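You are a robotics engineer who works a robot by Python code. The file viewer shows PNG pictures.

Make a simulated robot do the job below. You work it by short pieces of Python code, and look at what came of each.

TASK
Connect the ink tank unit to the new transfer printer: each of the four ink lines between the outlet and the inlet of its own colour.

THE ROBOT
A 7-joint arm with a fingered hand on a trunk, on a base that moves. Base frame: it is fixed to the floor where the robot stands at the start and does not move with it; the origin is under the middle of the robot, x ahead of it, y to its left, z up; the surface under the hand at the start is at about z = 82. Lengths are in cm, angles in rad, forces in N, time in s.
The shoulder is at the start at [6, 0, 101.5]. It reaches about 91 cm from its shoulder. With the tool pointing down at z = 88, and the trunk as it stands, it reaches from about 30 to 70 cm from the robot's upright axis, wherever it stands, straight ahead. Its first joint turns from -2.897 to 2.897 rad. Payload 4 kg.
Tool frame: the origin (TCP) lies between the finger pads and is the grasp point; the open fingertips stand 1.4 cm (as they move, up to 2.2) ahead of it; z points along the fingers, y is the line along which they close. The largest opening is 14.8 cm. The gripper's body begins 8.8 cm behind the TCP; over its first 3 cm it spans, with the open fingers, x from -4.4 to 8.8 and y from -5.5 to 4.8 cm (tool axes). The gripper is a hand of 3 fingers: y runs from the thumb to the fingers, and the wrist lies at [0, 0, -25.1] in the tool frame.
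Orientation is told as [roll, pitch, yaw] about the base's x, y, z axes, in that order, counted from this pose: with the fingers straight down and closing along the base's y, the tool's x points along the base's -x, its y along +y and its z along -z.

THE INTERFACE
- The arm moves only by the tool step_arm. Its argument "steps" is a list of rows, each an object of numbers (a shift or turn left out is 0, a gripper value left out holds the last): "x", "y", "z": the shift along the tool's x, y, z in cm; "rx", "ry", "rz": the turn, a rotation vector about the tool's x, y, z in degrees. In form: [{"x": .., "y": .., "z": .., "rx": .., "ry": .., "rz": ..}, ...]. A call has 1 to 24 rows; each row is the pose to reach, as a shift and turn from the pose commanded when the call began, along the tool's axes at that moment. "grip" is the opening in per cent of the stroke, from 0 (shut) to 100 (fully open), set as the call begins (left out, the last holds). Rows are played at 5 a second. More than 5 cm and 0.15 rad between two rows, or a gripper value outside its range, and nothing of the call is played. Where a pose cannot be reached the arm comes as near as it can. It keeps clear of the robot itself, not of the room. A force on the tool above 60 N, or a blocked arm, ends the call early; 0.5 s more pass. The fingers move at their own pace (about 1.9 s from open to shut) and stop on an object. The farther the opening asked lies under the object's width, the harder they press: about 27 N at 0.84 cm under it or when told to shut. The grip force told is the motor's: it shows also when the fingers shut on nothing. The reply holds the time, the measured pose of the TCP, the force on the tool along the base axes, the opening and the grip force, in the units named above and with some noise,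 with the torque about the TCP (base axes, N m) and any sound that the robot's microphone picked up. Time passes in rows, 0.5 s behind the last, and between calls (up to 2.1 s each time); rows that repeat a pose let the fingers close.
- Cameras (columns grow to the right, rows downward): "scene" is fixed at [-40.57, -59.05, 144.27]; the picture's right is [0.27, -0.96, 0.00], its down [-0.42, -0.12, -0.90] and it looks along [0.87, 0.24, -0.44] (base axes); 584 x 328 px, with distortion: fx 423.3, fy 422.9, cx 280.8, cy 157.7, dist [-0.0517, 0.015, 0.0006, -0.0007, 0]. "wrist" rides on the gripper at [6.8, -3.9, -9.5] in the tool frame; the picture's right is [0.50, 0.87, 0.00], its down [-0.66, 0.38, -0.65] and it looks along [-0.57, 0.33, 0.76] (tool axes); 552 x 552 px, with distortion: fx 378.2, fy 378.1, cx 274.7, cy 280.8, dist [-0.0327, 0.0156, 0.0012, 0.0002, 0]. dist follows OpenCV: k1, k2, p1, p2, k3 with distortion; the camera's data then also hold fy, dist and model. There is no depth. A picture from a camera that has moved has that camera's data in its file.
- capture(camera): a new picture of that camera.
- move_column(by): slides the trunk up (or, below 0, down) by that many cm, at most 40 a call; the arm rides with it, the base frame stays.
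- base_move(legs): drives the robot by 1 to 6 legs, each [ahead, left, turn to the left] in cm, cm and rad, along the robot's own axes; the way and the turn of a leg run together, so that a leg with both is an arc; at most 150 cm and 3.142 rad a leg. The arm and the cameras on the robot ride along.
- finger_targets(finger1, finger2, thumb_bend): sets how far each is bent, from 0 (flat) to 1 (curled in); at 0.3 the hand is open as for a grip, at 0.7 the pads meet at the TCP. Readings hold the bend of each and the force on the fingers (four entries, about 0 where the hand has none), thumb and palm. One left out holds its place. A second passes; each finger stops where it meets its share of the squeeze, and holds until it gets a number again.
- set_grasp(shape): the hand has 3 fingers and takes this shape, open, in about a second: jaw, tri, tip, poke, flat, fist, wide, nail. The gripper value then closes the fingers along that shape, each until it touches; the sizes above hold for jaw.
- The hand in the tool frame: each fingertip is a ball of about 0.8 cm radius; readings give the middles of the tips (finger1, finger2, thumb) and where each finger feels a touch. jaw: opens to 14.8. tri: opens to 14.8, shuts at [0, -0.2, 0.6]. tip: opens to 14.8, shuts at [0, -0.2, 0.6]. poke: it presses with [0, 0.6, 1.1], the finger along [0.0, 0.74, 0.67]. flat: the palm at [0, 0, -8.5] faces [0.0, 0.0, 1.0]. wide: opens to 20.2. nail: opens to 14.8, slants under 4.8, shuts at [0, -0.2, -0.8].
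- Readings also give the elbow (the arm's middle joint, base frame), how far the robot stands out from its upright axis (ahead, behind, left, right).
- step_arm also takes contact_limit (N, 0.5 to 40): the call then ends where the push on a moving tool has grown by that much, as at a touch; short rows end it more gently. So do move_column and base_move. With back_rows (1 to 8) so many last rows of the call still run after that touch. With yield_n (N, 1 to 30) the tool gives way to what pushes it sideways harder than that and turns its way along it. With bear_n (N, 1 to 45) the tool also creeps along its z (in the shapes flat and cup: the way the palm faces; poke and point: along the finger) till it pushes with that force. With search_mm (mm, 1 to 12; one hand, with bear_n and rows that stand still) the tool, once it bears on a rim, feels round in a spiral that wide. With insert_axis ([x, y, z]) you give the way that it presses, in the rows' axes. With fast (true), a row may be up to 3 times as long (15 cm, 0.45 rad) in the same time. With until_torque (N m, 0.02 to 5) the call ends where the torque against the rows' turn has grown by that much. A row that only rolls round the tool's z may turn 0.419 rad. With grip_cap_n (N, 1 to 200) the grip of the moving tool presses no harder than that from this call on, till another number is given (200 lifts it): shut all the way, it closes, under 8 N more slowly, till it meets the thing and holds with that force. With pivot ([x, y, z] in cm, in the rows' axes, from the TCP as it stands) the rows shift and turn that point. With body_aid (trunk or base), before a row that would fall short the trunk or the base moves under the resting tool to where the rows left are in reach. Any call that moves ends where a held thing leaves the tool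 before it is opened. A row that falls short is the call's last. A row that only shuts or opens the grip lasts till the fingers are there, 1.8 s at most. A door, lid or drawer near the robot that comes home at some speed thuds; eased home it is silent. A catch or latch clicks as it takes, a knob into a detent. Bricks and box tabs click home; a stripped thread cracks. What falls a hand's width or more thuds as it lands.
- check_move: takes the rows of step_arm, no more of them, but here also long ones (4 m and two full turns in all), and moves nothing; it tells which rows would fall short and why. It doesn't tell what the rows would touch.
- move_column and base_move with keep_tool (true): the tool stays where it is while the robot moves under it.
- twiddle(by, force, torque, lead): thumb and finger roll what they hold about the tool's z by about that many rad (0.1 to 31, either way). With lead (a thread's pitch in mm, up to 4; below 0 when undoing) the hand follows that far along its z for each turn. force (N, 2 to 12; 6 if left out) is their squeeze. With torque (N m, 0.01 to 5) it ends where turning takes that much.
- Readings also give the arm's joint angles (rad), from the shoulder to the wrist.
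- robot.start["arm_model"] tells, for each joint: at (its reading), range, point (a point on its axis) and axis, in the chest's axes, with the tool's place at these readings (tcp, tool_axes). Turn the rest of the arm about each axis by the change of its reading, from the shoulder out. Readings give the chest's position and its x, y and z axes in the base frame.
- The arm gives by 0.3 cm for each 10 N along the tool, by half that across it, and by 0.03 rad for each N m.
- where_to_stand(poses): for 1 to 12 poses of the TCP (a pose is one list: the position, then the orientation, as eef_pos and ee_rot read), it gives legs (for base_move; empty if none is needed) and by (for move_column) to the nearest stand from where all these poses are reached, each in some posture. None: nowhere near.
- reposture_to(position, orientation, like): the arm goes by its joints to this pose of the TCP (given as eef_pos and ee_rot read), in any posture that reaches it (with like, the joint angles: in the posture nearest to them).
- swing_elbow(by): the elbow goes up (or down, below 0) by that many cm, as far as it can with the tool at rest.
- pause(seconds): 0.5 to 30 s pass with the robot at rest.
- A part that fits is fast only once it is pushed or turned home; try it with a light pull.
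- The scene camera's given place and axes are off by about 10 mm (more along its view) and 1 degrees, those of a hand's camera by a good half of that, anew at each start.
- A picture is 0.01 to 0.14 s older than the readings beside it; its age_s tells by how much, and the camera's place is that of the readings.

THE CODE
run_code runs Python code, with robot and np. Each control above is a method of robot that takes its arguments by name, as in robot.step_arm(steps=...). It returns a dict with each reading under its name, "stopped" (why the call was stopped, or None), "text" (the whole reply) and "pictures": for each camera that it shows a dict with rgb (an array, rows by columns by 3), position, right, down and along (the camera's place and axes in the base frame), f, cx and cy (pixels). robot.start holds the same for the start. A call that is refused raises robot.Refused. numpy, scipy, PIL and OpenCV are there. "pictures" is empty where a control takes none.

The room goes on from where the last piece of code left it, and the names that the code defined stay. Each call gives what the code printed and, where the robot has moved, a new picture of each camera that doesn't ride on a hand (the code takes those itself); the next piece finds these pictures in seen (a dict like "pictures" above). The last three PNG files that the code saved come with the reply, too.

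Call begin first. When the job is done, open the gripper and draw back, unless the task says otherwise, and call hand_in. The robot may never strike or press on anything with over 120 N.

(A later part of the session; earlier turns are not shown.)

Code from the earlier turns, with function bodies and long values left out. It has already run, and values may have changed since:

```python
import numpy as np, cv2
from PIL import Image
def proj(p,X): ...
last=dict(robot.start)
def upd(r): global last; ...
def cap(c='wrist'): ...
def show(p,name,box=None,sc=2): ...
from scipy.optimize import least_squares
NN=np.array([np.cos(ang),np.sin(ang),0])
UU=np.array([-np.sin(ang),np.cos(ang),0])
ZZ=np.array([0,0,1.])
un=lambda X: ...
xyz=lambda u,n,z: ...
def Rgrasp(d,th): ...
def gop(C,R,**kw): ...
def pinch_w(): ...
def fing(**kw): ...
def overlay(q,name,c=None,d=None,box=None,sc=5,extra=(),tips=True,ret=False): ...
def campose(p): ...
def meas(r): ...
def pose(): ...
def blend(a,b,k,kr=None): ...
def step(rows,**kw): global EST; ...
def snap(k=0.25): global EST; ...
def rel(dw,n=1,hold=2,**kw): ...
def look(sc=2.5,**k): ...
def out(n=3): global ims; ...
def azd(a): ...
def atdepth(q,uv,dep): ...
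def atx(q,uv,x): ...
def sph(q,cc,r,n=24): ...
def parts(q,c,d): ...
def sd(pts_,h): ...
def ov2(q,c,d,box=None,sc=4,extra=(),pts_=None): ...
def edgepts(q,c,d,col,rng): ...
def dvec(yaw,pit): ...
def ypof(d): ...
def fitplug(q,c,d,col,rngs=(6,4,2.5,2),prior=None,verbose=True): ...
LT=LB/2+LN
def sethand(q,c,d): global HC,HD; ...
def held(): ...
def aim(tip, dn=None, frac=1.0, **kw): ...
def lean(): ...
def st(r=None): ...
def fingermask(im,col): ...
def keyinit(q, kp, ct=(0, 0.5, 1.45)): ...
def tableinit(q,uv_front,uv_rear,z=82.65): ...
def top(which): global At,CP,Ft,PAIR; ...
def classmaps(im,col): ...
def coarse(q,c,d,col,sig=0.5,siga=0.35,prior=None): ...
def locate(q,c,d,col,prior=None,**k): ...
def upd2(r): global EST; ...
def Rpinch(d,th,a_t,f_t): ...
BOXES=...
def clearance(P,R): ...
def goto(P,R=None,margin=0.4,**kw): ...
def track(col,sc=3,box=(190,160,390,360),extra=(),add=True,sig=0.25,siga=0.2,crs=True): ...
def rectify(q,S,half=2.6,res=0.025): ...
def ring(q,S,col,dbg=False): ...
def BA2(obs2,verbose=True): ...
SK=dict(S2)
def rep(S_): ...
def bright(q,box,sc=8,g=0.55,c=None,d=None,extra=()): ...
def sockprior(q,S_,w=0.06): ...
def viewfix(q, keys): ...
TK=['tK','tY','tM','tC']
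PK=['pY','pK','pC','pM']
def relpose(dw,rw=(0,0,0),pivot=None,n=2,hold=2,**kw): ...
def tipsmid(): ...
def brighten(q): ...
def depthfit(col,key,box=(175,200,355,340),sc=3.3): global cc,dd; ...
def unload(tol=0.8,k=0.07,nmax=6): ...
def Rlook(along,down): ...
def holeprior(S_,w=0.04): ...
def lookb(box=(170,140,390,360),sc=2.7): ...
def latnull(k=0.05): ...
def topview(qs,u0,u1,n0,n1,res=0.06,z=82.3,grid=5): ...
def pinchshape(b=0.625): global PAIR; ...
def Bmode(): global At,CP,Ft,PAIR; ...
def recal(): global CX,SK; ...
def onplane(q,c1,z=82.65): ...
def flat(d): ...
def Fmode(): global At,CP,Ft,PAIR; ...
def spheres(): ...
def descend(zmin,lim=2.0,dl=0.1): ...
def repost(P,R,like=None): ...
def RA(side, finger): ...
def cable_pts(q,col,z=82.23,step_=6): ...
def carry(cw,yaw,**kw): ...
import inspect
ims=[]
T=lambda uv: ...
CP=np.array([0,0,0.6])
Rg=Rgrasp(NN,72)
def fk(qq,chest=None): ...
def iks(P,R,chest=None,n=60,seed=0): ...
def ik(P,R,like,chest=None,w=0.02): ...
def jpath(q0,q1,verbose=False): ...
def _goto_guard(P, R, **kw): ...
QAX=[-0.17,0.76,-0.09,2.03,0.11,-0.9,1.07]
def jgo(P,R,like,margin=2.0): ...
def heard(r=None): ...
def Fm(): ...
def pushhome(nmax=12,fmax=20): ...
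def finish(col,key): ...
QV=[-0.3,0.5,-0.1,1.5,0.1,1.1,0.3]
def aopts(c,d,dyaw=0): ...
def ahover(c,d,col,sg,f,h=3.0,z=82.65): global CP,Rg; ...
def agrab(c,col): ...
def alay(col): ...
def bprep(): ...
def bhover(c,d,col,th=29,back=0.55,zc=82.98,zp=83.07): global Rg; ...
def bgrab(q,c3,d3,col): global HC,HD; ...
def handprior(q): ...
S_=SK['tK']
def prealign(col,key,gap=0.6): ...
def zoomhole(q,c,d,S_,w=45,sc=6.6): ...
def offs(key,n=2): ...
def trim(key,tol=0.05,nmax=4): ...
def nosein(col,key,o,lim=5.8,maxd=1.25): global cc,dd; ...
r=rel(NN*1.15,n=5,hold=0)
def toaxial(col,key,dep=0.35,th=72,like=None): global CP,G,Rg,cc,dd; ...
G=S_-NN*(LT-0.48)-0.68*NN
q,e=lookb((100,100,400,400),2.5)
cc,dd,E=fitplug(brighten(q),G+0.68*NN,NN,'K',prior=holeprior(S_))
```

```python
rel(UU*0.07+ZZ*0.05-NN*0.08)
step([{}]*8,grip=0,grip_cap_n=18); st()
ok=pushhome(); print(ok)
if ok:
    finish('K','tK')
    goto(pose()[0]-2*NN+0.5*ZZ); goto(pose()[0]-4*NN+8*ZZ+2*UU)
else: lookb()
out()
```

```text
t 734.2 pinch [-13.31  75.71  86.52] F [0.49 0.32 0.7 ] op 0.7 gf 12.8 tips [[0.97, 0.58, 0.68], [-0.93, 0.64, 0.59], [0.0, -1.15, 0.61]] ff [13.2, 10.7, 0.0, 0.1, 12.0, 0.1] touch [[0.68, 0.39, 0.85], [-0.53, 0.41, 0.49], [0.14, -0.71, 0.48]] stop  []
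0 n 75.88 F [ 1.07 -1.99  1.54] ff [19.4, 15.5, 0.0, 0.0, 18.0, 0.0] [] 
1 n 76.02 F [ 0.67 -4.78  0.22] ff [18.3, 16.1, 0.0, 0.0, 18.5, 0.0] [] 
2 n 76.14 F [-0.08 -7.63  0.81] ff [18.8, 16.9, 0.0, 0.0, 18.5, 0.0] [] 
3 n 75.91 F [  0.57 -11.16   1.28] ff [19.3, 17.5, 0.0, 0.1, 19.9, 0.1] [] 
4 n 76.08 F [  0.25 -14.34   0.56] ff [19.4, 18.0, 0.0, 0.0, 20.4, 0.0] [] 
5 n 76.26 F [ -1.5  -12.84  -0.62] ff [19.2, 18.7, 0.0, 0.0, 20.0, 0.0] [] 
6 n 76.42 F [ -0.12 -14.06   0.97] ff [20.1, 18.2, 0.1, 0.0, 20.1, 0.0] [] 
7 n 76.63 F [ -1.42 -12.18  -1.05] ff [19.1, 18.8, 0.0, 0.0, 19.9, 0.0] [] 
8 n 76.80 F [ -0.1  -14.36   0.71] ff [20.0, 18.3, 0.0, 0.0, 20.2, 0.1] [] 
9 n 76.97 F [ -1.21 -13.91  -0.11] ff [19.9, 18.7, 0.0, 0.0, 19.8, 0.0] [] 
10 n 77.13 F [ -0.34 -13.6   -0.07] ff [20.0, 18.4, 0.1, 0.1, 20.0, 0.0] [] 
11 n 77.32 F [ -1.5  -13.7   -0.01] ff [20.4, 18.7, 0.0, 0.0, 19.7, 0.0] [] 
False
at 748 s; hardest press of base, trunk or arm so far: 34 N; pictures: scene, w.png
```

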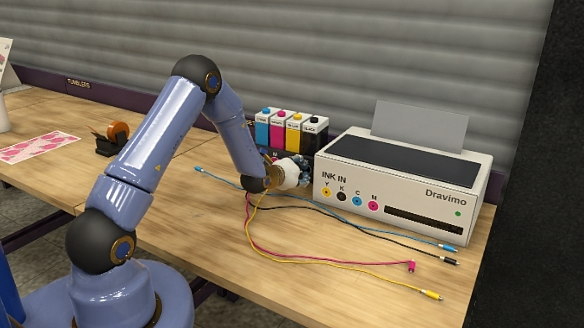

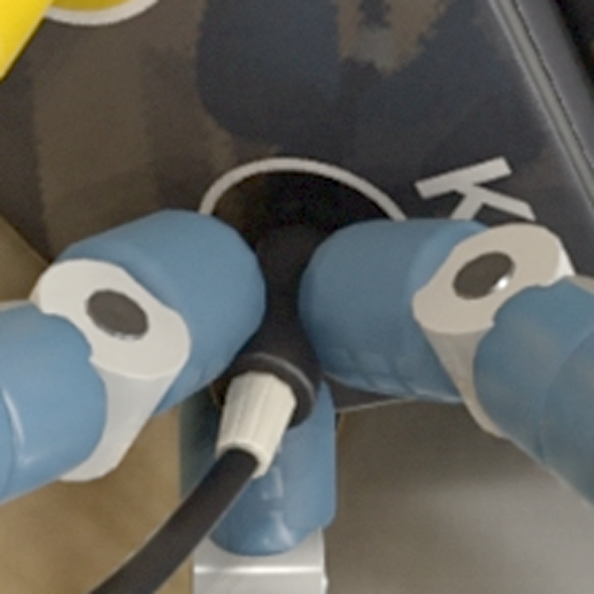

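```python
unload()
step([{}]*5,grip=22); st()
q=snap(); ims.append(ov2(brighten(q),None,None,(100,60,450,410),2.2,extra=[SK['tK'],SK['tY']]))
goto(pose()[0]-2*NN+0.5*ZZ); goto(pose()[0]-5*NN+5*ZZ+3*UU)
q=snap(); ims.append(ov2(brighten(q),None,None,(100,60,450,410),2.2,extra=[SK[k] for k in TK]))
out()
show(cap('scene'),'sc.png',(230,90,400,230),6)
```

```text
F [-0.93 -3.62 -0.7 ] T [-2.76 -2.32  1.  ]
   F [-1.52  0.89 -0.37] T [-5.24 -3.69 -1.  ]
   F [0.61 0.63 0.48] T [-6.32 -0.25  1.  ]
   F [ 0.46  0.05 -0.79] T [-5.36 -0.53  6.  ]
   F [-0.12 -0.38  0.02] T [-4.8   1.39  3.  ]
t 753.9 pinch [-13.63  77.17  86.65] F [-0.42  0.12 -0.25] op 3.25 gf 0.1 tips [[2.0, 1.25, 0.62], [-2.11, 1.22, 0.56], [0.04, -2.47, 0.57]] ff [0.1, 0.0, 0.0, 0.0, 0.0, 0.0] touch None stop  []
goto [-13.64  74.59  87.35] err 0.24 cm 0.1 deg stop  F(u,n,z) [ 0.27 -0.28  0.18] []
goto [-10.62  69.55  92.35] err 0.25 cm 0.2 deg stop  F(u,n,z) [ 0.07 -0.65  0.34] []
at 756 s; hardest press of base, trunk or arm so far: 34 N; pictures: scene, w.png, sc.png
```

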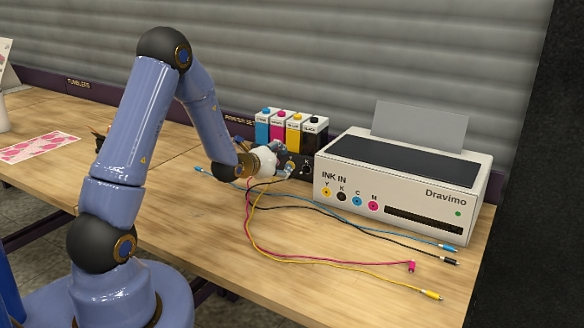

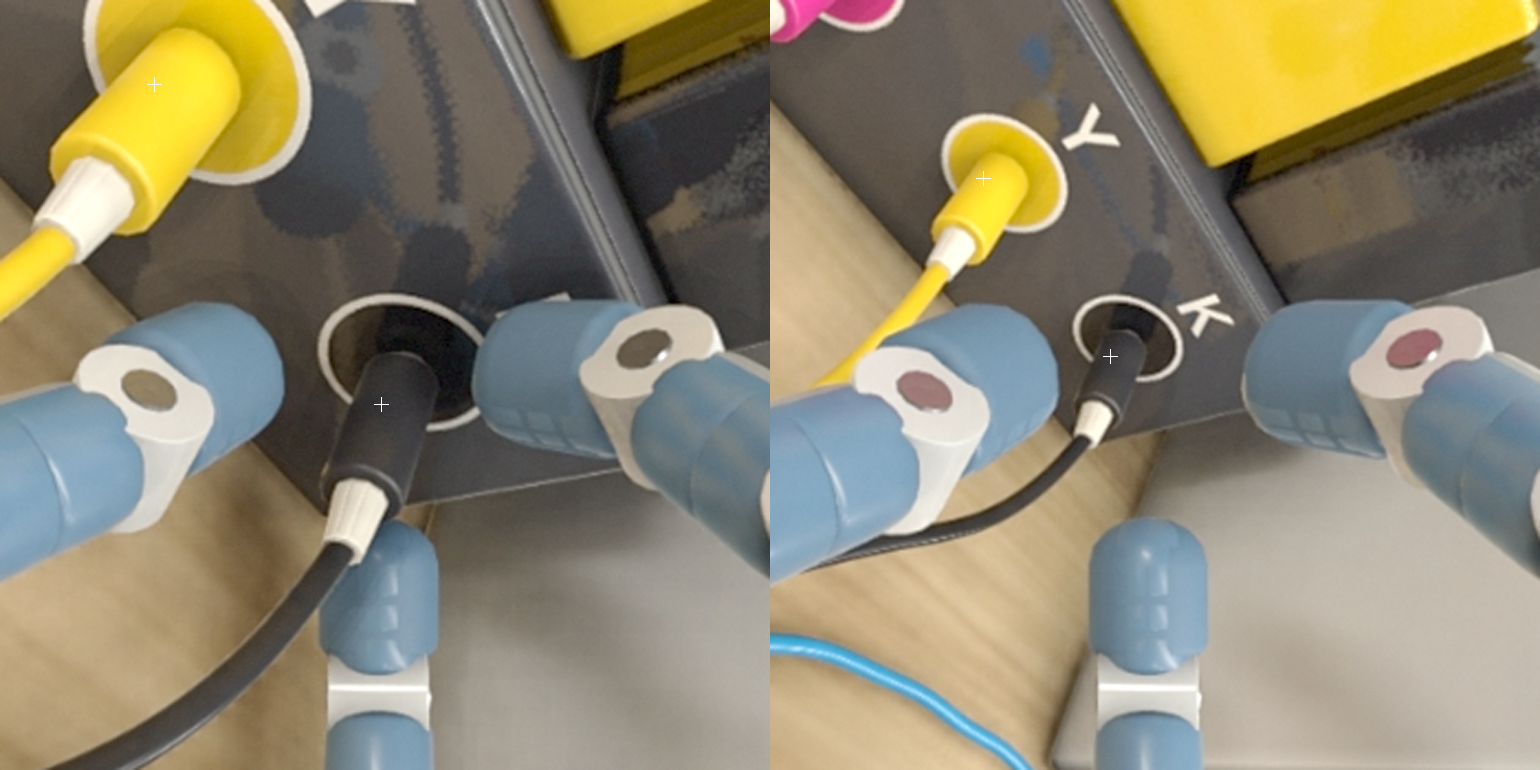

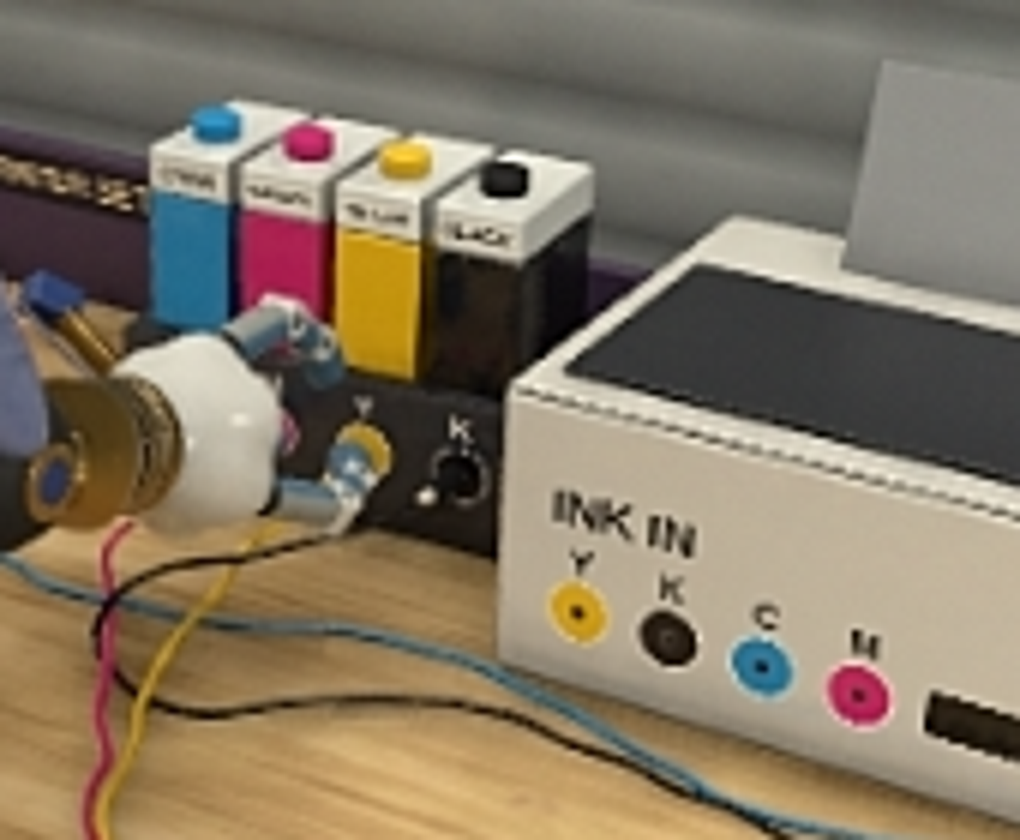

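```python
V=[q]
goto(pose()[0]+5*UU-2*NN+0*ZZ); V.append(snap())
goto(pose()[0]+6*UU+1*NN); V.append(snap())
Image.fromarray(np.hstack([brighten(v)['rgb'] for v in V])).save('w.png')
```

```text
goto [-5.56 67.72 92.31] err 0.15 cm 0.1 deg stop  F(u,n,z) [-0.04 -0.23  0.2 ] []
goto [ 0.48 68.69 92.31] err 0.18 cm 0.2 deg stop  F(u,n,z) [0.45 0.27 0.1 ] []
at 758 s; hardest press of base, trunk or arm so far: 34 N; pictures: scene, w.png
```

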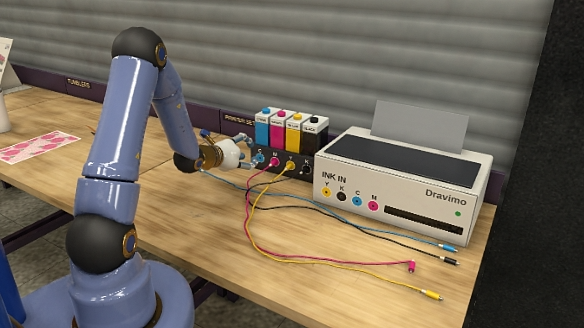

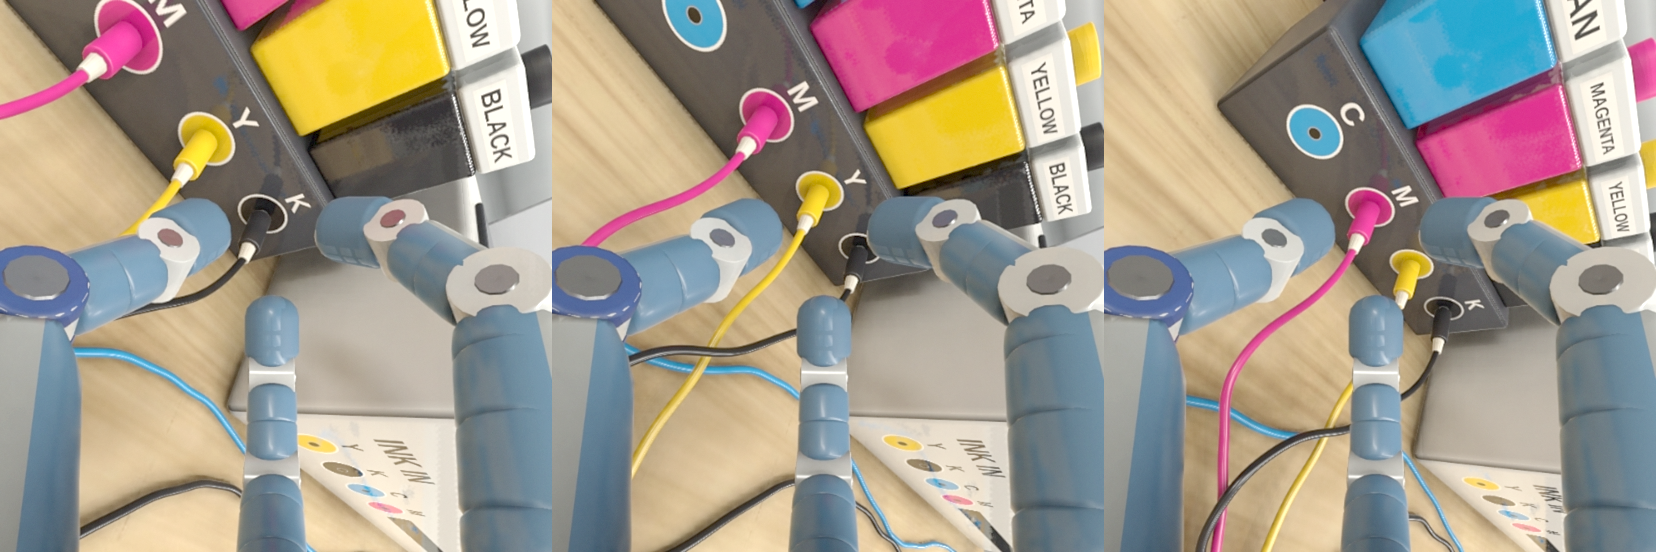

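```python
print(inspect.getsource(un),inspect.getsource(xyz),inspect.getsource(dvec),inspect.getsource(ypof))
N0=NN.copy(); U0=UU.copy(); SK0={k:v.copy() for k,v in SK.items()}
def un(X): X=np.array(X,float); return np.array([X@U0,X@N0,X[2]])
def xyz(u,n,z): return u*U0+n*N0+z*ZZ
def dvec(yaw,pit): return (N0*np.cos(yaw)+U0*np.sin(yaw))*np.cos(pit)+ZZ*np.sin(pit)
def ypof(d): return np.array([np.arctan2(d@U0,d@N0),np.arcsin(np.clip(d[2]/np.linalg.norm(d),-1,1))])
PSI={'t':0.0,'p':0.0}
def frame(dev):
    global NN,UU
    a=PSI.get(dev,0.0); NN=dvec(a,0); UU=np.cross(ZZ,NN)
def fitdev(dev,V,x0=None):
    keys=TK if dev=='t' else PK; k0='tK' if dev=='t' else 'pM'
    off={k:un(SK0[k]-SK0[k0])[0] for k in keys}
    x=np.array(x0 if x0 is not None else [*un(SK[k0])[:2],PSI[dev]],float); z0=SK0[k0][2]
    def socks(x):
        ut=np.cross(ZZ,dvec(x[2],0)); return {k:xyz(x[0],x[1],z0)+ut*off[k] for k in keys}
    for it in range(4):
        PSI[dev]=x[2]; frame(dev); Sx=socks(x); ob=[]
        for i,q in enumerate(V):
            for k in keys:
                o=ring(q,Sx[k],k[1])
                if o is not None and o[2]>0.5 and o[3]<0.035 and o[1]<1.5: ob.append((i,k,proj(q,o[0])[0],o[1],o[2]))
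        def res(y):
            Sy=socks(y); return np.r_[np.concatenate([(proj(V[i],Sy[k]-y[3+3*i:6+3*i])[0]-uv)/0.5 for i,k,uv,_,_ in ob]),y[3:]/0.07]
        s=least_squares(res,np.r_[x,np.zeros(3*len(V))],loss='soft_l1'); x=s.x[:3]
    sdv=np.sqrt(np.diag(np.linalg.inv(s.jac.T@s.jac)))[:3]
    print([(i,k,round(float(r),2),round(float(f),2)) for i,k,_,r,f in ob]); print('dev',x[:2],'psi %.2f'%np.degrees(x[2]),'sd',sdv[:2],np.degrees(sdv[2]),'rms',np.sqrt(np.mean(s.fun**2)))
    PSI[dev]=x[2]; frame(dev); SK.update(socks(x))
    for k in keys: print(k,un(SK[k]),'moved',un(SK[k]-SK0[k]))
fitdev('t',V,[-13.6,79.2,np.radians(3.5)])
for v in V[:2]:
    v2,e=viewfix(v,TK)
    for k in ('tK','tY','tM'):
        c,d,E=fitplug(brighten(v2),SK[k]-NN*1.4,NN,k[1],prior=holeprior(SK[k]),verbose=False)
        print(k,'depth %.2f'%((c+d*LT-SK[k])@NN),np.degrees(ypof(d)),e)
        uv=proj(v2,c)[0].astype(int); b=np.clip(uv-50,0,452); ims.append(ov2(brighten(v2),c,d,(b[0],b[1],b[0]+100,b[1]+100),5,pts_=E))
out()
```

```text
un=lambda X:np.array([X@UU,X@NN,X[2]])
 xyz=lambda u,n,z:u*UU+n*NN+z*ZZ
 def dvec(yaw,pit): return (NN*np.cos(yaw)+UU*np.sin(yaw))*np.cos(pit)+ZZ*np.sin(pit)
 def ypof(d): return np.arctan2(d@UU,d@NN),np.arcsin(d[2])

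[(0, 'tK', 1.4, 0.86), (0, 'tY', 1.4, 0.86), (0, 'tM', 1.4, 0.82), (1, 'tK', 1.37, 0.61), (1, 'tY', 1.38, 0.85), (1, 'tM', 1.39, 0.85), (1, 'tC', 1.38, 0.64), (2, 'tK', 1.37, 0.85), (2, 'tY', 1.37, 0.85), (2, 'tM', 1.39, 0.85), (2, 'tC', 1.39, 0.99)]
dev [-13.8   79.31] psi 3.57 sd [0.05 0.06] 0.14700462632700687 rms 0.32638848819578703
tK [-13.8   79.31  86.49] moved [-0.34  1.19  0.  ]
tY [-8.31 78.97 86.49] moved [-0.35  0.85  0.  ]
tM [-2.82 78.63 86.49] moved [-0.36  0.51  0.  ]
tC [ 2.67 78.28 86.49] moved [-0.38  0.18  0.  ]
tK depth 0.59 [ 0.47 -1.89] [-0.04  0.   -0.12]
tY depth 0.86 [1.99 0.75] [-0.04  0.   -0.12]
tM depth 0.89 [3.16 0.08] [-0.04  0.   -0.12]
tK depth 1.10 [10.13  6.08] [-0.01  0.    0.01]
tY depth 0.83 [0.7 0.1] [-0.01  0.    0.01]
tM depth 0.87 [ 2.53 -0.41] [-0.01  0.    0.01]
at 758 s; hardest press of base, trunk or arm so far: 34 N; pictures: w.png
```

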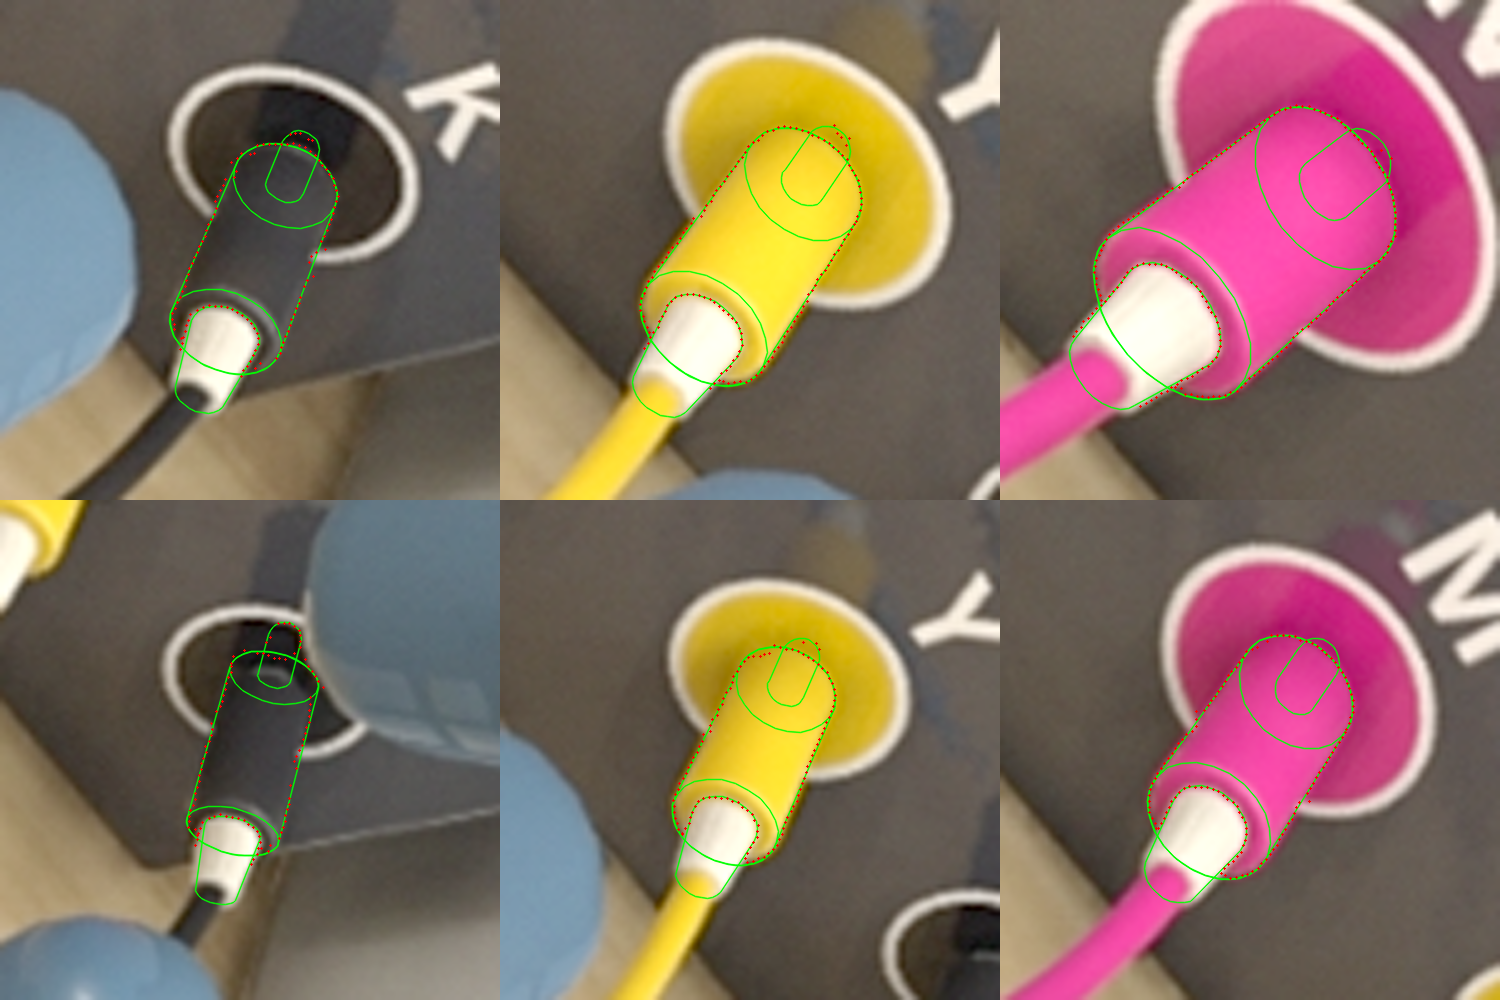

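```python
BOXES['tank']=(np.array([-17.7,78.1,82]),np.array([6.5,93,102.5]))
S_=SK['tK']; frame('t'); Rg=Rgrasp(NN,72)
G=S_-NN*(LT-0.58)-0.7*NN
gop(G-6*NN+7*ZZ+3*UU,Rg); gop(G-4*NN+6*ZZ,Rg); gop(G-0.5*NN+2.5*ZZ,Rg,margin=-0.5)
gop(G,Rg,contact_limit=2,margin=-1.0); st()
def axcentre(col,key,dep):
    global cc,dd
    q,e=viewfix(snap(),TK if key[0]=='t' else PK); S_=SK[key]
    cc,dd,E=fitplug(brighten(q),S_-NN*(LT-dep),NN,col,prior=holeprior(S_)); print('depth %.2f'%((cc+dd*LT-S_)@NN),e)
    ims.append(ov2(brighten(q),cc,dd,(180,150,380,350),3.5,pts_=E))
    pw=q['P']+q['R']@CP; o=pw-S_; print('pinch rel. socket (left,along,up)',np.round([o@UU,o@NN,o[2]],2)); return o
o=axcentre('K','tK',0.58); out()
```

```text
goto [-11.36  70.2   93.67] err 0.25 cm 0.1 deg stop  F(u,n,z) [-0.04  0.03  0.46] []
goto [-14.23  72.38  92.67] err 0.19 cm 0.1 deg stop  F(u,n,z) [ 0.15  0.7  -0.31] []
goto [-14.01  75.88  89.17] err 0.31 cm 0.1 deg stop  F(u,n,z) [ 0.18  0.81 -0.03] []
goto [-13.98  76.38  86.67] err 0.22 cm 0.1 deg stop  F(u,n,z) [ 0.16  0.45 -0.05] []
t 762.0 pinch [-13.91  76.93  86.5 ] F [ 0.16  0.45 -0.05] op 3.14 gf 0.1 tips [[2.06, 1.26, 0.49], [-2.11, 1.22, 0.56], [0.0, -2.34, 0.63]] ff [0.1, 0.0, 0.1, 0.0, 0.1, 0.0] touch None stop  []
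fit K centre [-13.76  77.6   86.54] tool [0.15 0.01 1.29] yaw -0.2 pitch -1.7 tip [-13.77  79.85  86.48] med 0.25 [146, 8, 62]
depth 0.54 [-0.02  0.   -0.07]
pinch rel. socket (left,along,up) [ 0.08 -2.4   0.14]
at 763 s; hardest press of base, trunk or arm so far: 34 N; pictures: scene, w.png
```

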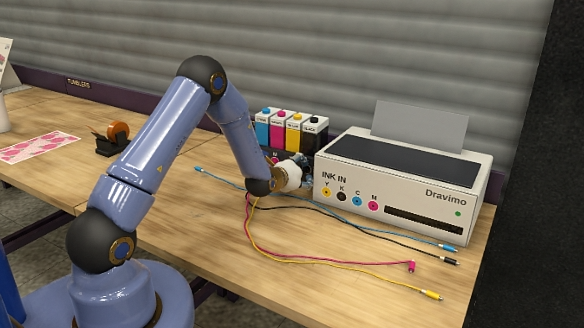

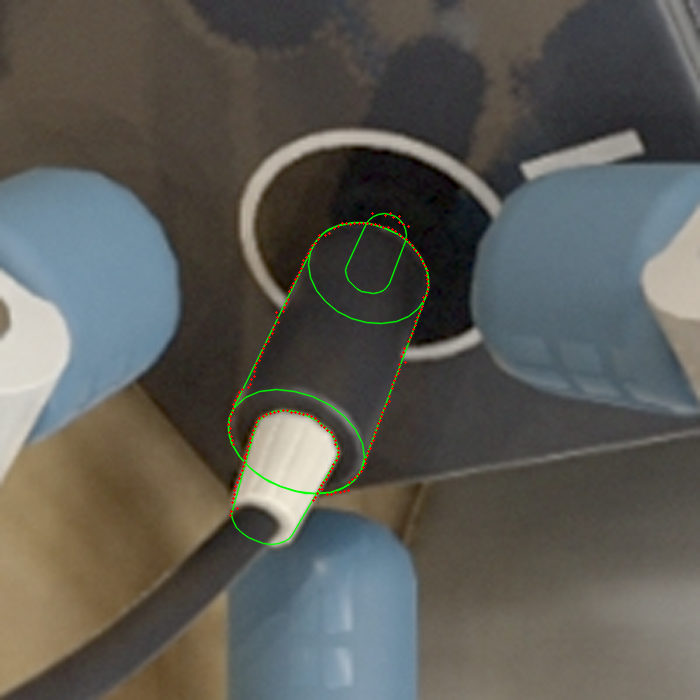

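```python
def Fd():
    F=np.array(last.get('mean force',last['ft_force'])); return np.array([F@UU,F@NN,F[2]])
def pushhome(nmax=9,fmax=22,tu=0,tz=0,dl=0.18):
    hist=[]
    for i in range(nmax):
        F=Fd(); s_=min(1,max(0.3,-F[1]/8)); lat=np.clip((F[0]-tu*s_)*0.03,-.1,.1)*UU+np.clip((F[2]-tz*s_)*0.035,-.1,.1)*ZZ
        r=rel(NN*dl+lat,n=1,hold=3); h=heard(); F=Fd(); hist.append(-F[1])
        print(i,'n %.2f'%(meas(last)[0]@NN),'F',F,'ff',r['finger forces'],h,(r['stopped'] or '')[:50])
        if any('snap' in l or 'click' in l for l in h): return True
        if -F[1]>fmax or r['stopped']: return False
        if len(hist)>=4 and min(hist[-3:])>12 and max(hist[-2:])<hist[-3]+0.8: print('plateau'); return False
    return False
rel(-UU*0.07-ZZ*0.13)
step([{}]*10,grip=0,grip_cap_n=20); st()
ok=pushhome(tu=-0.5,tz=2.5); print(ok)
if not ok: unload()
lookb(); out()
```

```text
t 769.2 pinch [-13.94  76.94  86.44] F [0.37 0.46 0.31] op 0.67 gf 13.3 tips [[1.09, 0.74, 0.58], [-0.86, 0.5, 0.62], [-0.02, -1.15, 0.68]] ff [14.3, 12.9, 0.0, 0.0, 14.3, 0.0] touch [[0.66, 0.42, 0.63], [-0.43, 0.31, 0.51], [0.14, -0.58, 0.45]] stop  []
0 n 75.36 F [ 0.92 -2.61  0.91] ff [19.3, 16.6, 0.0, 0.0, 19.1, 0.1] [] 
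1 n 75.40 F [ 0.35 -6.27  1.55] ff [20.6, 17.3, 0.0, 0.0, 19.9, 0.0] [] 
2 n 75.49 F [  0.28 -11.1    1.92] ff [21.7, 17.9, 0.0, 0.0, 20.8, 0.1] [] 
3 n 75.50 F [  0.5  -12.43   2.39] ff [22.5, 18.2, 0.1, 0.1, 21.0, 0.1] [] 
4 n 75.69 F [ -0.16 -13.08   1.35] ff [22.3, 18.5, 0.0, 0.0, 21.0, 0.0] [] 
5 n 75.95 F [ -0.2  -13.72   2.6 ] ff [23.5, 18.4, 0.1, 0.0, 21.2, 0.0] ['heard: snap'] 
True
at 775 s; hardest press of base, trunk or arm so far: 34 N; pictures: scene, w.png
```

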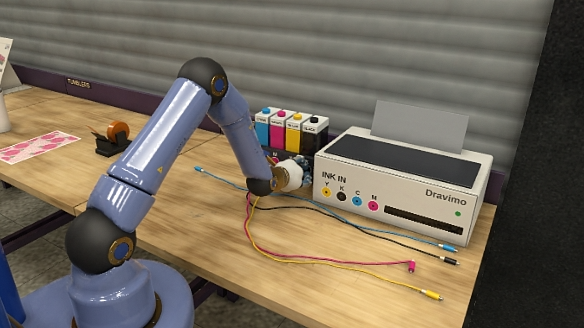

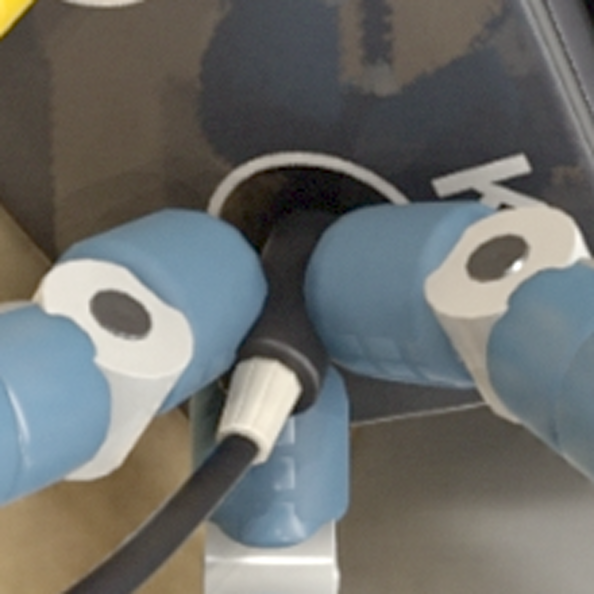

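```python
def unload(tol=1.0,k=0.045,nmax=4):
    for i in range(nmax):
        F=np.array(last.get('mean force',last['ft_force']))
        if np.linalg.norm(F)<tol and i>0: break
        rel(np.clip(F*k,-0.6,0.6),n=1,hold=3)
    print('   unloaded',Fd())
def finish(col,key,more=0.1):
    S_=SK[key]
    if more: rel(NN*more,n=1,hold=2); print('more',Fd(),heard())
    unload()
    for i in range(4):
        rel(-NN*0.12+latnull(0.03),n=1,hold=3); print('pull',Fd(),heard())
        if Fd()[1]>3.5: break
    unload(nmax=2)
    step([{}]*5,grip=22)
    q,e=viewfix(snap(),TK if key[0]=='t' else PK); q2=brighten(q)
    cc,dd,E=fitplug(q2,S_-NN*1.35,NN,col,prior=holeprior(S_)); print('depth %.2f'%((cc+dd*LT-S_)@NN),e)
    ims.append(ov2(q2,cc,dd,(180,150,380,350),3.5,pts_=E))
finish('K','tK')
goto(pose()[0]-2*NN+0.5*ZZ,margin=-1); goto(pose()[0]-5*NN+5*ZZ+3*UU); V=[snap()]
goto(pose()[0]+5*UU-2*NN); V.append(snap())
goto(pose()[0]+6*UU+1*NN); V.append(snap())
fitdev('t',V)
def depths(V,keys):
    for v in V:
        v2,e=viewfix(v,TK if keys[0][0]=='t' else PK)
        for k in keys:
            uv=proj(v2,SK[k]-NN*1.4)[0].astype(int)
            if uv.min()<25 or uv.max()>525: continue
            c,d,E=fitplug(brighten(v2),SK[k]-NN*1.4,NN,k[1],rngs=(4,2.5,2),prior=holeprior(SK[k]),verbose=False)
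            print(k,'depth %.2f'%((c+d*LT-SK[k])@NN),np.degrees(ypof(d)),e)
            b=np.clip(uv-50,0,452); ims.append(ov2(brighten(v2),c,d,(b[0],b[1],b[0]+100,b[1]+100),5,pts_=E))
out(); depths(V[:1],['tK','tY','tM']); Image.fromarray(np.hstack(ims)).save('w2.png'); ims=[]
```

```text
more [ -0.54 -15.11   1.02] []
   unloaded [-0.25 -0.87  0.23]
pull [-1.05  2.06 -0.08] []
pull [-1.02  4.73 -0.15] []
   unloaded [-0.04  0.56  0.51]
fit K centre [-13.78  77.95  86.55] tool [0.19 0.07 1.1 ] yaw -0.6 pitch -2.7 tip [-13.8   80.2   86.44] med 0.25 [146, 10, 60]
depth 0.89 [-0.05  0.   -0.07]
goto [-14.05  74.86  87.13] err 0.15 cm 0.0 deg stop  F(u,n,z) [-0.52 -0.5   0.2 ] []
goto [-11.39  69.68  92.15] err 0.19 cm 0.0 deg stop  F(u,n,z) [ 0.09 -0.32  0.11] []
goto [-6.48 67.29 92.18] err 0.07 cm 0.1 deg stop  F(u,n,z) [-0.01 -0.39  0.12] []
goto [-0.47 67.91 92.19] err 0.15 cm 0.1 deg stop  F(u,n,z) [ 0.21  0.41 -0.7 ] []
[(0, 'tK', 1.39, 0.86), (0, 'tY', 1.39, 0.85), (0, 'tM', 1.4, 0.57), (1, 'tK', 1.38, 0.6), (1, 'tY', 1.39, 0.85), (1, 'tM', 1.4, 0.88), (2, 'tK', 1.37, 0.85), (2, 'tY', 1.37, 0.78), (2, 'tM', 1.39, 0.83), (2, 'tC', 1.39, 1.0)]
dev [-13.77  79.32] psi 3.61 sd [0.06 0.05] 0.17687571926747192 rms 0.2877429026578597
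tK [-13.77  79.32  86.49] moved [-0.31  1.2   0.  ]
tY [-8.28 78.97 86.49] moved [-0.32  0.86  0.  ]
tM [-2.79 78.63 86.49] moved [-0.33  0.51  0.  ]
tC [ 2.7  78.28 86.49] moved [-0.34  0.17  0.  ]
tK depth 0.87 [-0.57 -3.21] [-0.08  0.   -0.01]
tY depth 0.88 [2.12 0.77] [-0.08  0.   -0.01]
tM depth 0.95 [2.97 0.19] [-0.08  0.   -0.01]
at 786 s; hardest press of base, trunk or arm so far: 34 N; pictures: scene, w.png, w2.png
```

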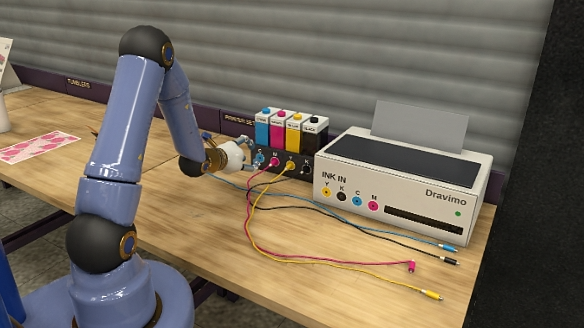

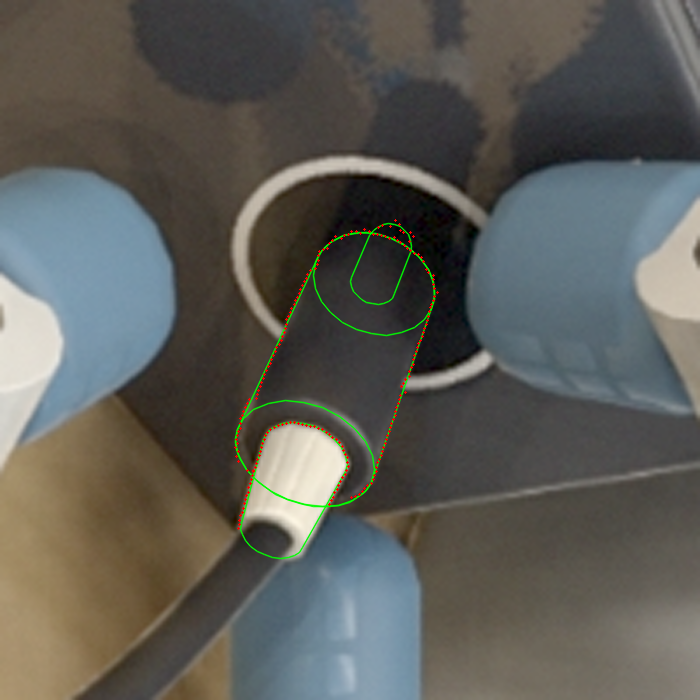

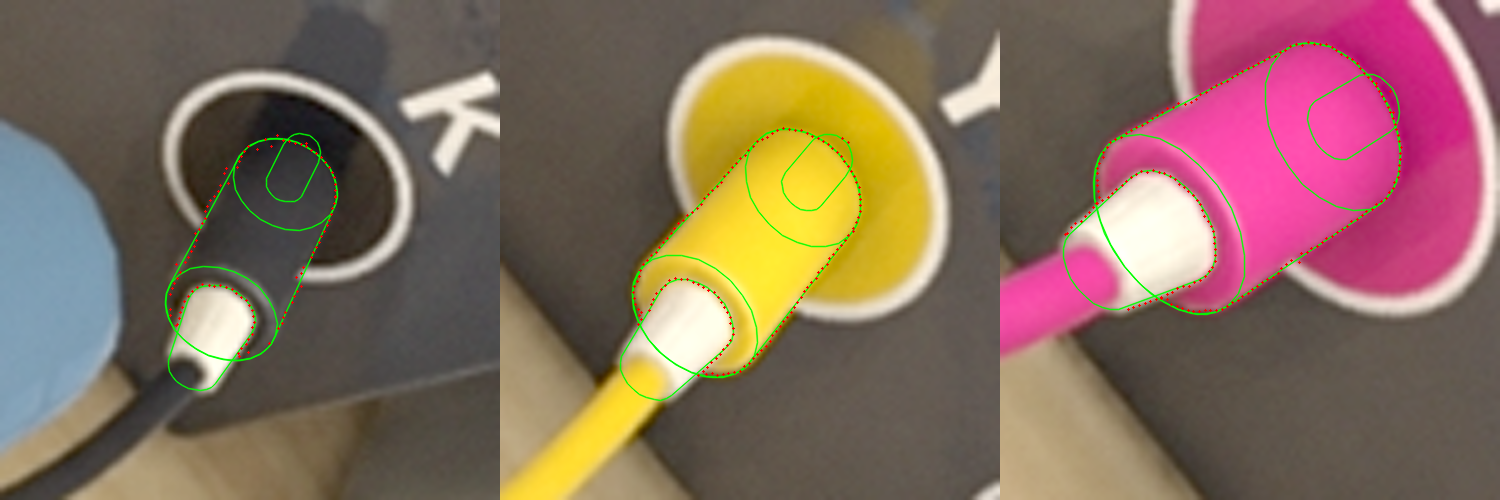

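```python
frame('none')
goto(pose()[0]-4*NN+7*ZZ)
Bmode(); Rv=Rgrasp(NN,0)
jgo(xyz(0,58,101),Rv,QV)
qa=snap()
goto(xyz(14,60,99)); qb=snap()
Image.fromarray(topview([qb,qa],-30,30,42,80,res=0.045)).save('w.png')
Image.fromarray(np.hstack([qa['rgb'],qb['rgb']])).save('full.png')
```

```text
goto [-0.51 63.95 99.12] err 0.30 cm 0.0 deg stop  F(u,n,z) [-0.2  -0.04 -0.03] []
repost None [-0.309, 0.396, -0.089, 1.438, 0.037, 1.304, 0.22] elbow [ -7.2   26.66 131.05]
goto [14. 60. 99.] err 0.10 cm 0.2 deg stop  F(u,n,z) [0.93 0.87 0.13] []
at 792 s; hardest press of base, trunk or arm so far: 34 N; pictures: scene, w.png, full.png
```

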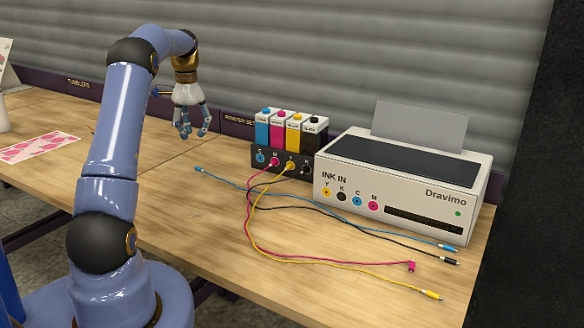

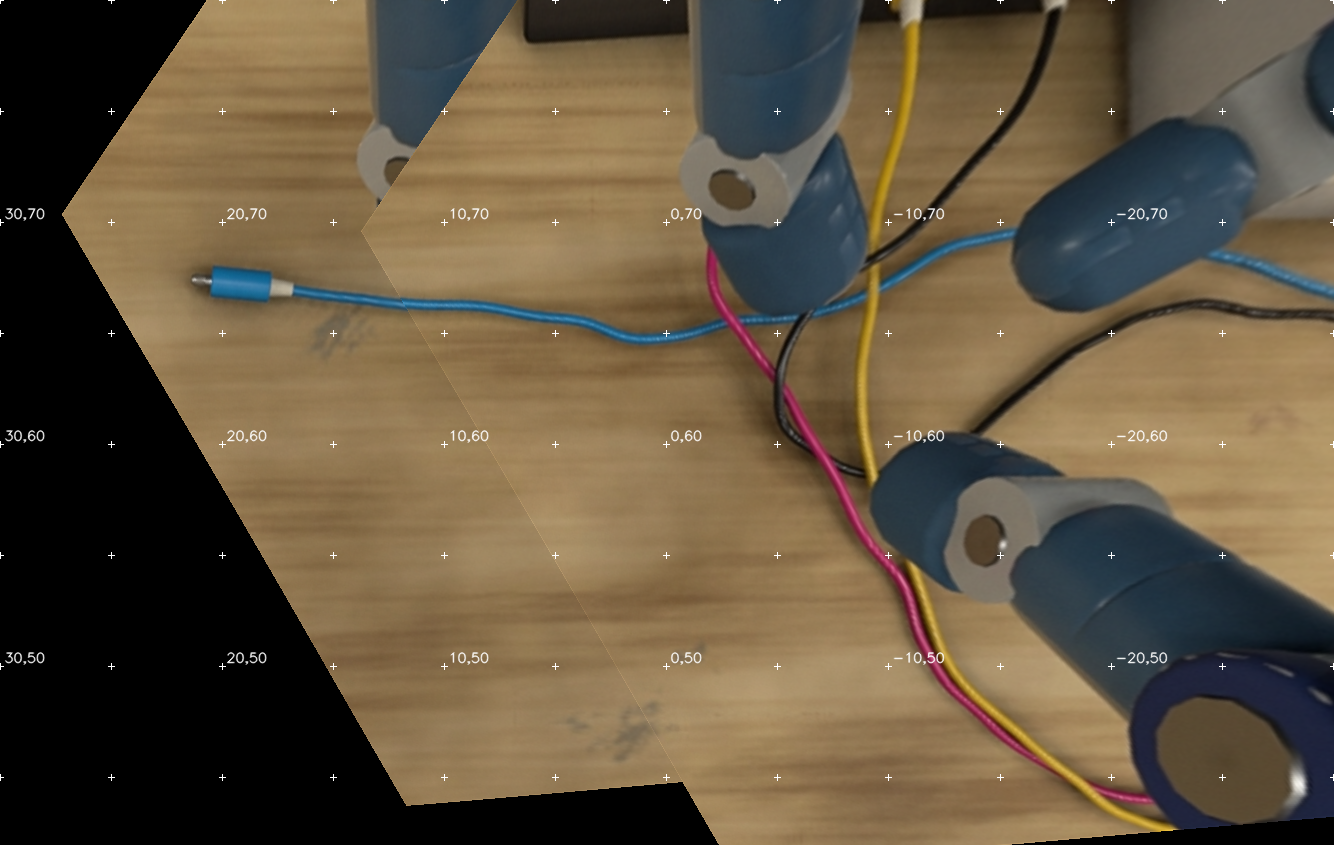

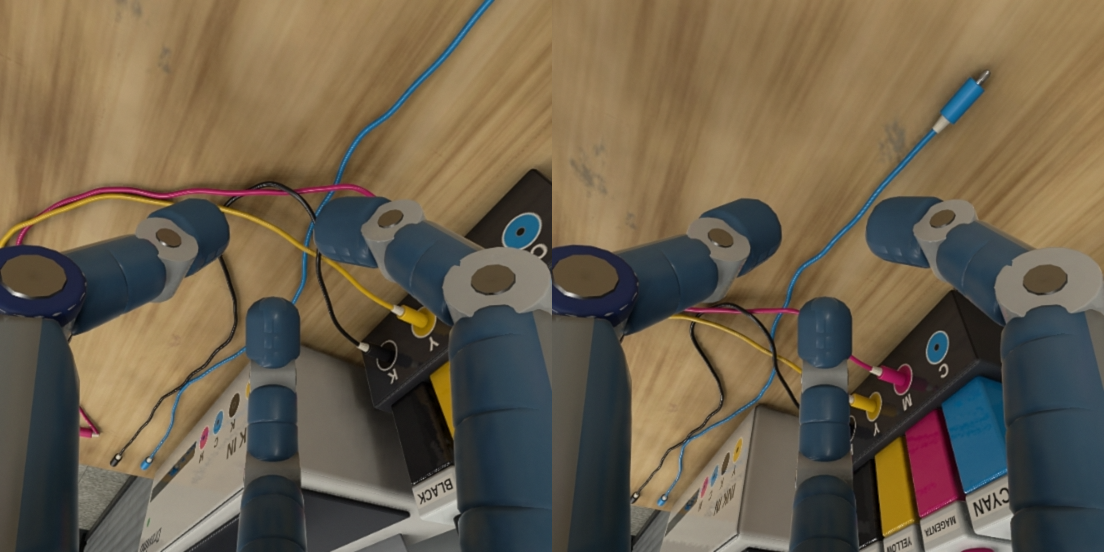

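```python
upd(robot.set_grasp(shape='nail')); step([{}]*8,grip=17,grip_cap_n=200)
c0=xyz(19.1,67.2,82.65); d0=dvec(np.radians(87),0)
gop(xyz(18,66,91),RA(np.cross(ZZ,d0),'f1'))
q,c1,d1=ahover(c0,d0,'C',1,'f1',3.5)
q,c1,d1=ahover(c1,d1,'C',1,'f1',1.6)
out(); print(last['joint angles'])
```

```text
goto [17.38 66.32 91.6 ] err 0.19 cm 0.2 deg stop  F(u,n,z) [-0.17 -0.19  0.  ] []
goto [19.07 67.7  85.35] err 0.27 cm 0.3 deg stop  F(u,n,z) [ 0.19  0.55 -0.25] []
fit C centre [19.32 67.34 82.3 ] tool [0.12 0.32 3.17] yaw 84.6 pitch 1.7 tip [21.56 67.55 82.37] med 0.21 [130, 9, 61]
on plane [19.13 67.23 82.65]
goto [19.08 67.73 83.45] err 0.08 cm 0.4 deg stop  F(u,n,z) [ 0.17  0.33 -0.5 ] []
fit C centre [19.23 67.22 82.37] tool [0.39 0.34 1.08] yaw 84.6 pitch 0.8 tip [21.47 67.43 82.4 ] med 0.22 [120, 13, 76]
on plane [19.05 67.11 82.65]
[-0.408, 1.175, 0.305, 0.606, -0.286, 1.386, -1.421]
at 805 s; hardest press of base, trunk or arm so far: 34 N; pictures: scene, w.png
```

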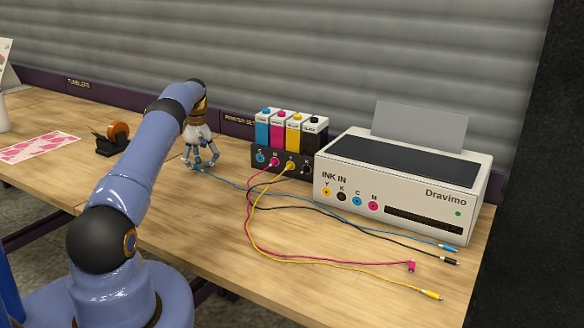

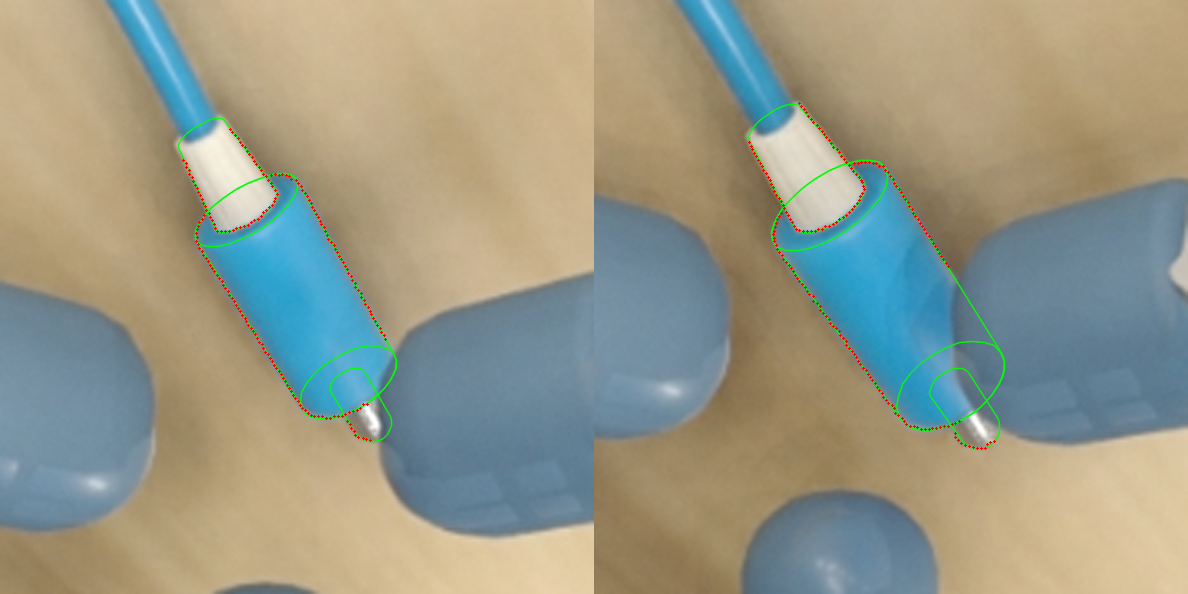

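```python
agrab(c1+0.05*UU,'C')
q=snap(); c,d,E=locate(q,pinch_w(),d1,'C'); sethand(q,c,d); ims.append(ov2(brighten(q),c,d,(170,140,390,360),3,pts_=E))
carry(xyz(20,62,86),np.radians(100))
carry(xyz(20,53,86),np.radians(120)); st()
carry(xyz(15,46,85.5),np.radians(120))
carry(xyz(14,48,85),np.radians(70))
carry(xyz(13.5,54,85),np.radians(10))
carry(xyz(10,59,85),np.radians(-40)); st()
q=snap(); show(brighten(q),'full.png',sc=1.5); show(cap('scene'),'sc.png',(160,120,400,280),5)
out()
```

```text
goto [19.06 67.61 82.6 ] err 0.11 cm 0.2 deg stop  F(u,n,z) [ 0.15 -0.11 -0.22] []
!! elbow low [  1.73  40.23 110.99] [-0.403, 1.171, 0.304, 0.642, -0.284, 1.354, -1.407]
touch True [19.   67.19 82.85]
t 809.0 pinch [19.06 67.22 82.64] F [-0.53 -0.38  2.28] op 1.67 gf 6.3 tips [[1.27, 0.79, -0.9], [-1.16, 0.65, -0.99], [0.02, -1.58, -0.93]] ff [6.4, 1.7, 0.0, 0.0, 5.7, 0.1] touch [[0.89, 0.56, -0.77], [-0.81, 0.88, -1.05], [0.22, -1.2, -0.64]] stop  []
t 809.9 pinch [19.08 67.21 84.21] F [-0.44 -0.53  0.28] op 1.65 gf 6.6 tips [[1.32, 0.69, -0.93], [-1.18, 0.72, -0.97], [0.02, -1.58, -0.93]] ff [5.2, 1.4, 0.1, 0.1, 4.4, 0.1] touch [[0.89, 0.45, -0.9], [-0.77, 0.87, -0.96], [0.46, -1.05, -0.84]] stop  []
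fit C centre [19.34 67.43 84.04] tool [ 0.15  0.35 -0.61] yaw 84.8 pitch 1.1 tip [21.58 67.63 84.08] med 0.23 [64, 19, 55]
goto [19.83 62.34 85.39] err 0.31 cm 0.6 deg stop  F(u,n,z) [-0.19 -0.55  0.12] []
goto [19.95 53.38 85.39] err 0.25 cm 0.4 deg stop  F(u,n,z) [ 0.1  -0.2  -0.29] []
t 812.9 pinch [19.66 52.93 86.16] F [ 0.1  -0.2  -0.29] op 1.7 gf 5.9 tips [[1.32, 0.69, -0.93], [-1.18, 0.72, -0.92], [-0.01, -1.5, -0.84]] ff [5.1, 1.2, 0.1, 0.0, 4.4, 0.0] touch [[0.9, 0.37, -0.86], [-0.74, 0.9, -0.99], [0.3, -1.12, -0.93]] stop  []
goto [14.95 46.38 84.89] err 0.11 cm 0.3 deg stop  F(u,n,z) [-0.46 -0.54 -0.15] []
goto [13.68 48.21 84.39] err 0.10 cm 0.2 deg stop  F(u,n,z) [ 0.19  0.09 -0.35] []
goto [13.16 53.83 84.39] err 0.13 cm 0.3 deg stop  F(u,n,z) [-0.2  -0.   -0.05] []
goto [ 9.92 58.63 84.39] err 0.13 cm 0.1 deg stop  F(u,n,z) [-0.23  0.24 -0.17] []
t 825.6 pinch [10.31 58.98 85.19] F [-0.23  0.24 -0.17] op 1.75 gf 4.6 tips [[1.32, 0.69, -0.93], [-1.29, 0.64, -0.98], [0.0, -1.55, -0.93]] ff [3.6, 0.5, 0.0, 0.0, 3.2, 0.0] touch [[0.78, 0.49, -0.9], [-0.86, 0.94, -0.91], [0.36, -1.09, -0.88]] stop  []
at 826 s; hardest press of base, trunk or arm so far: 34 N; pictures: scene, full.png, sc.png, w.png
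```

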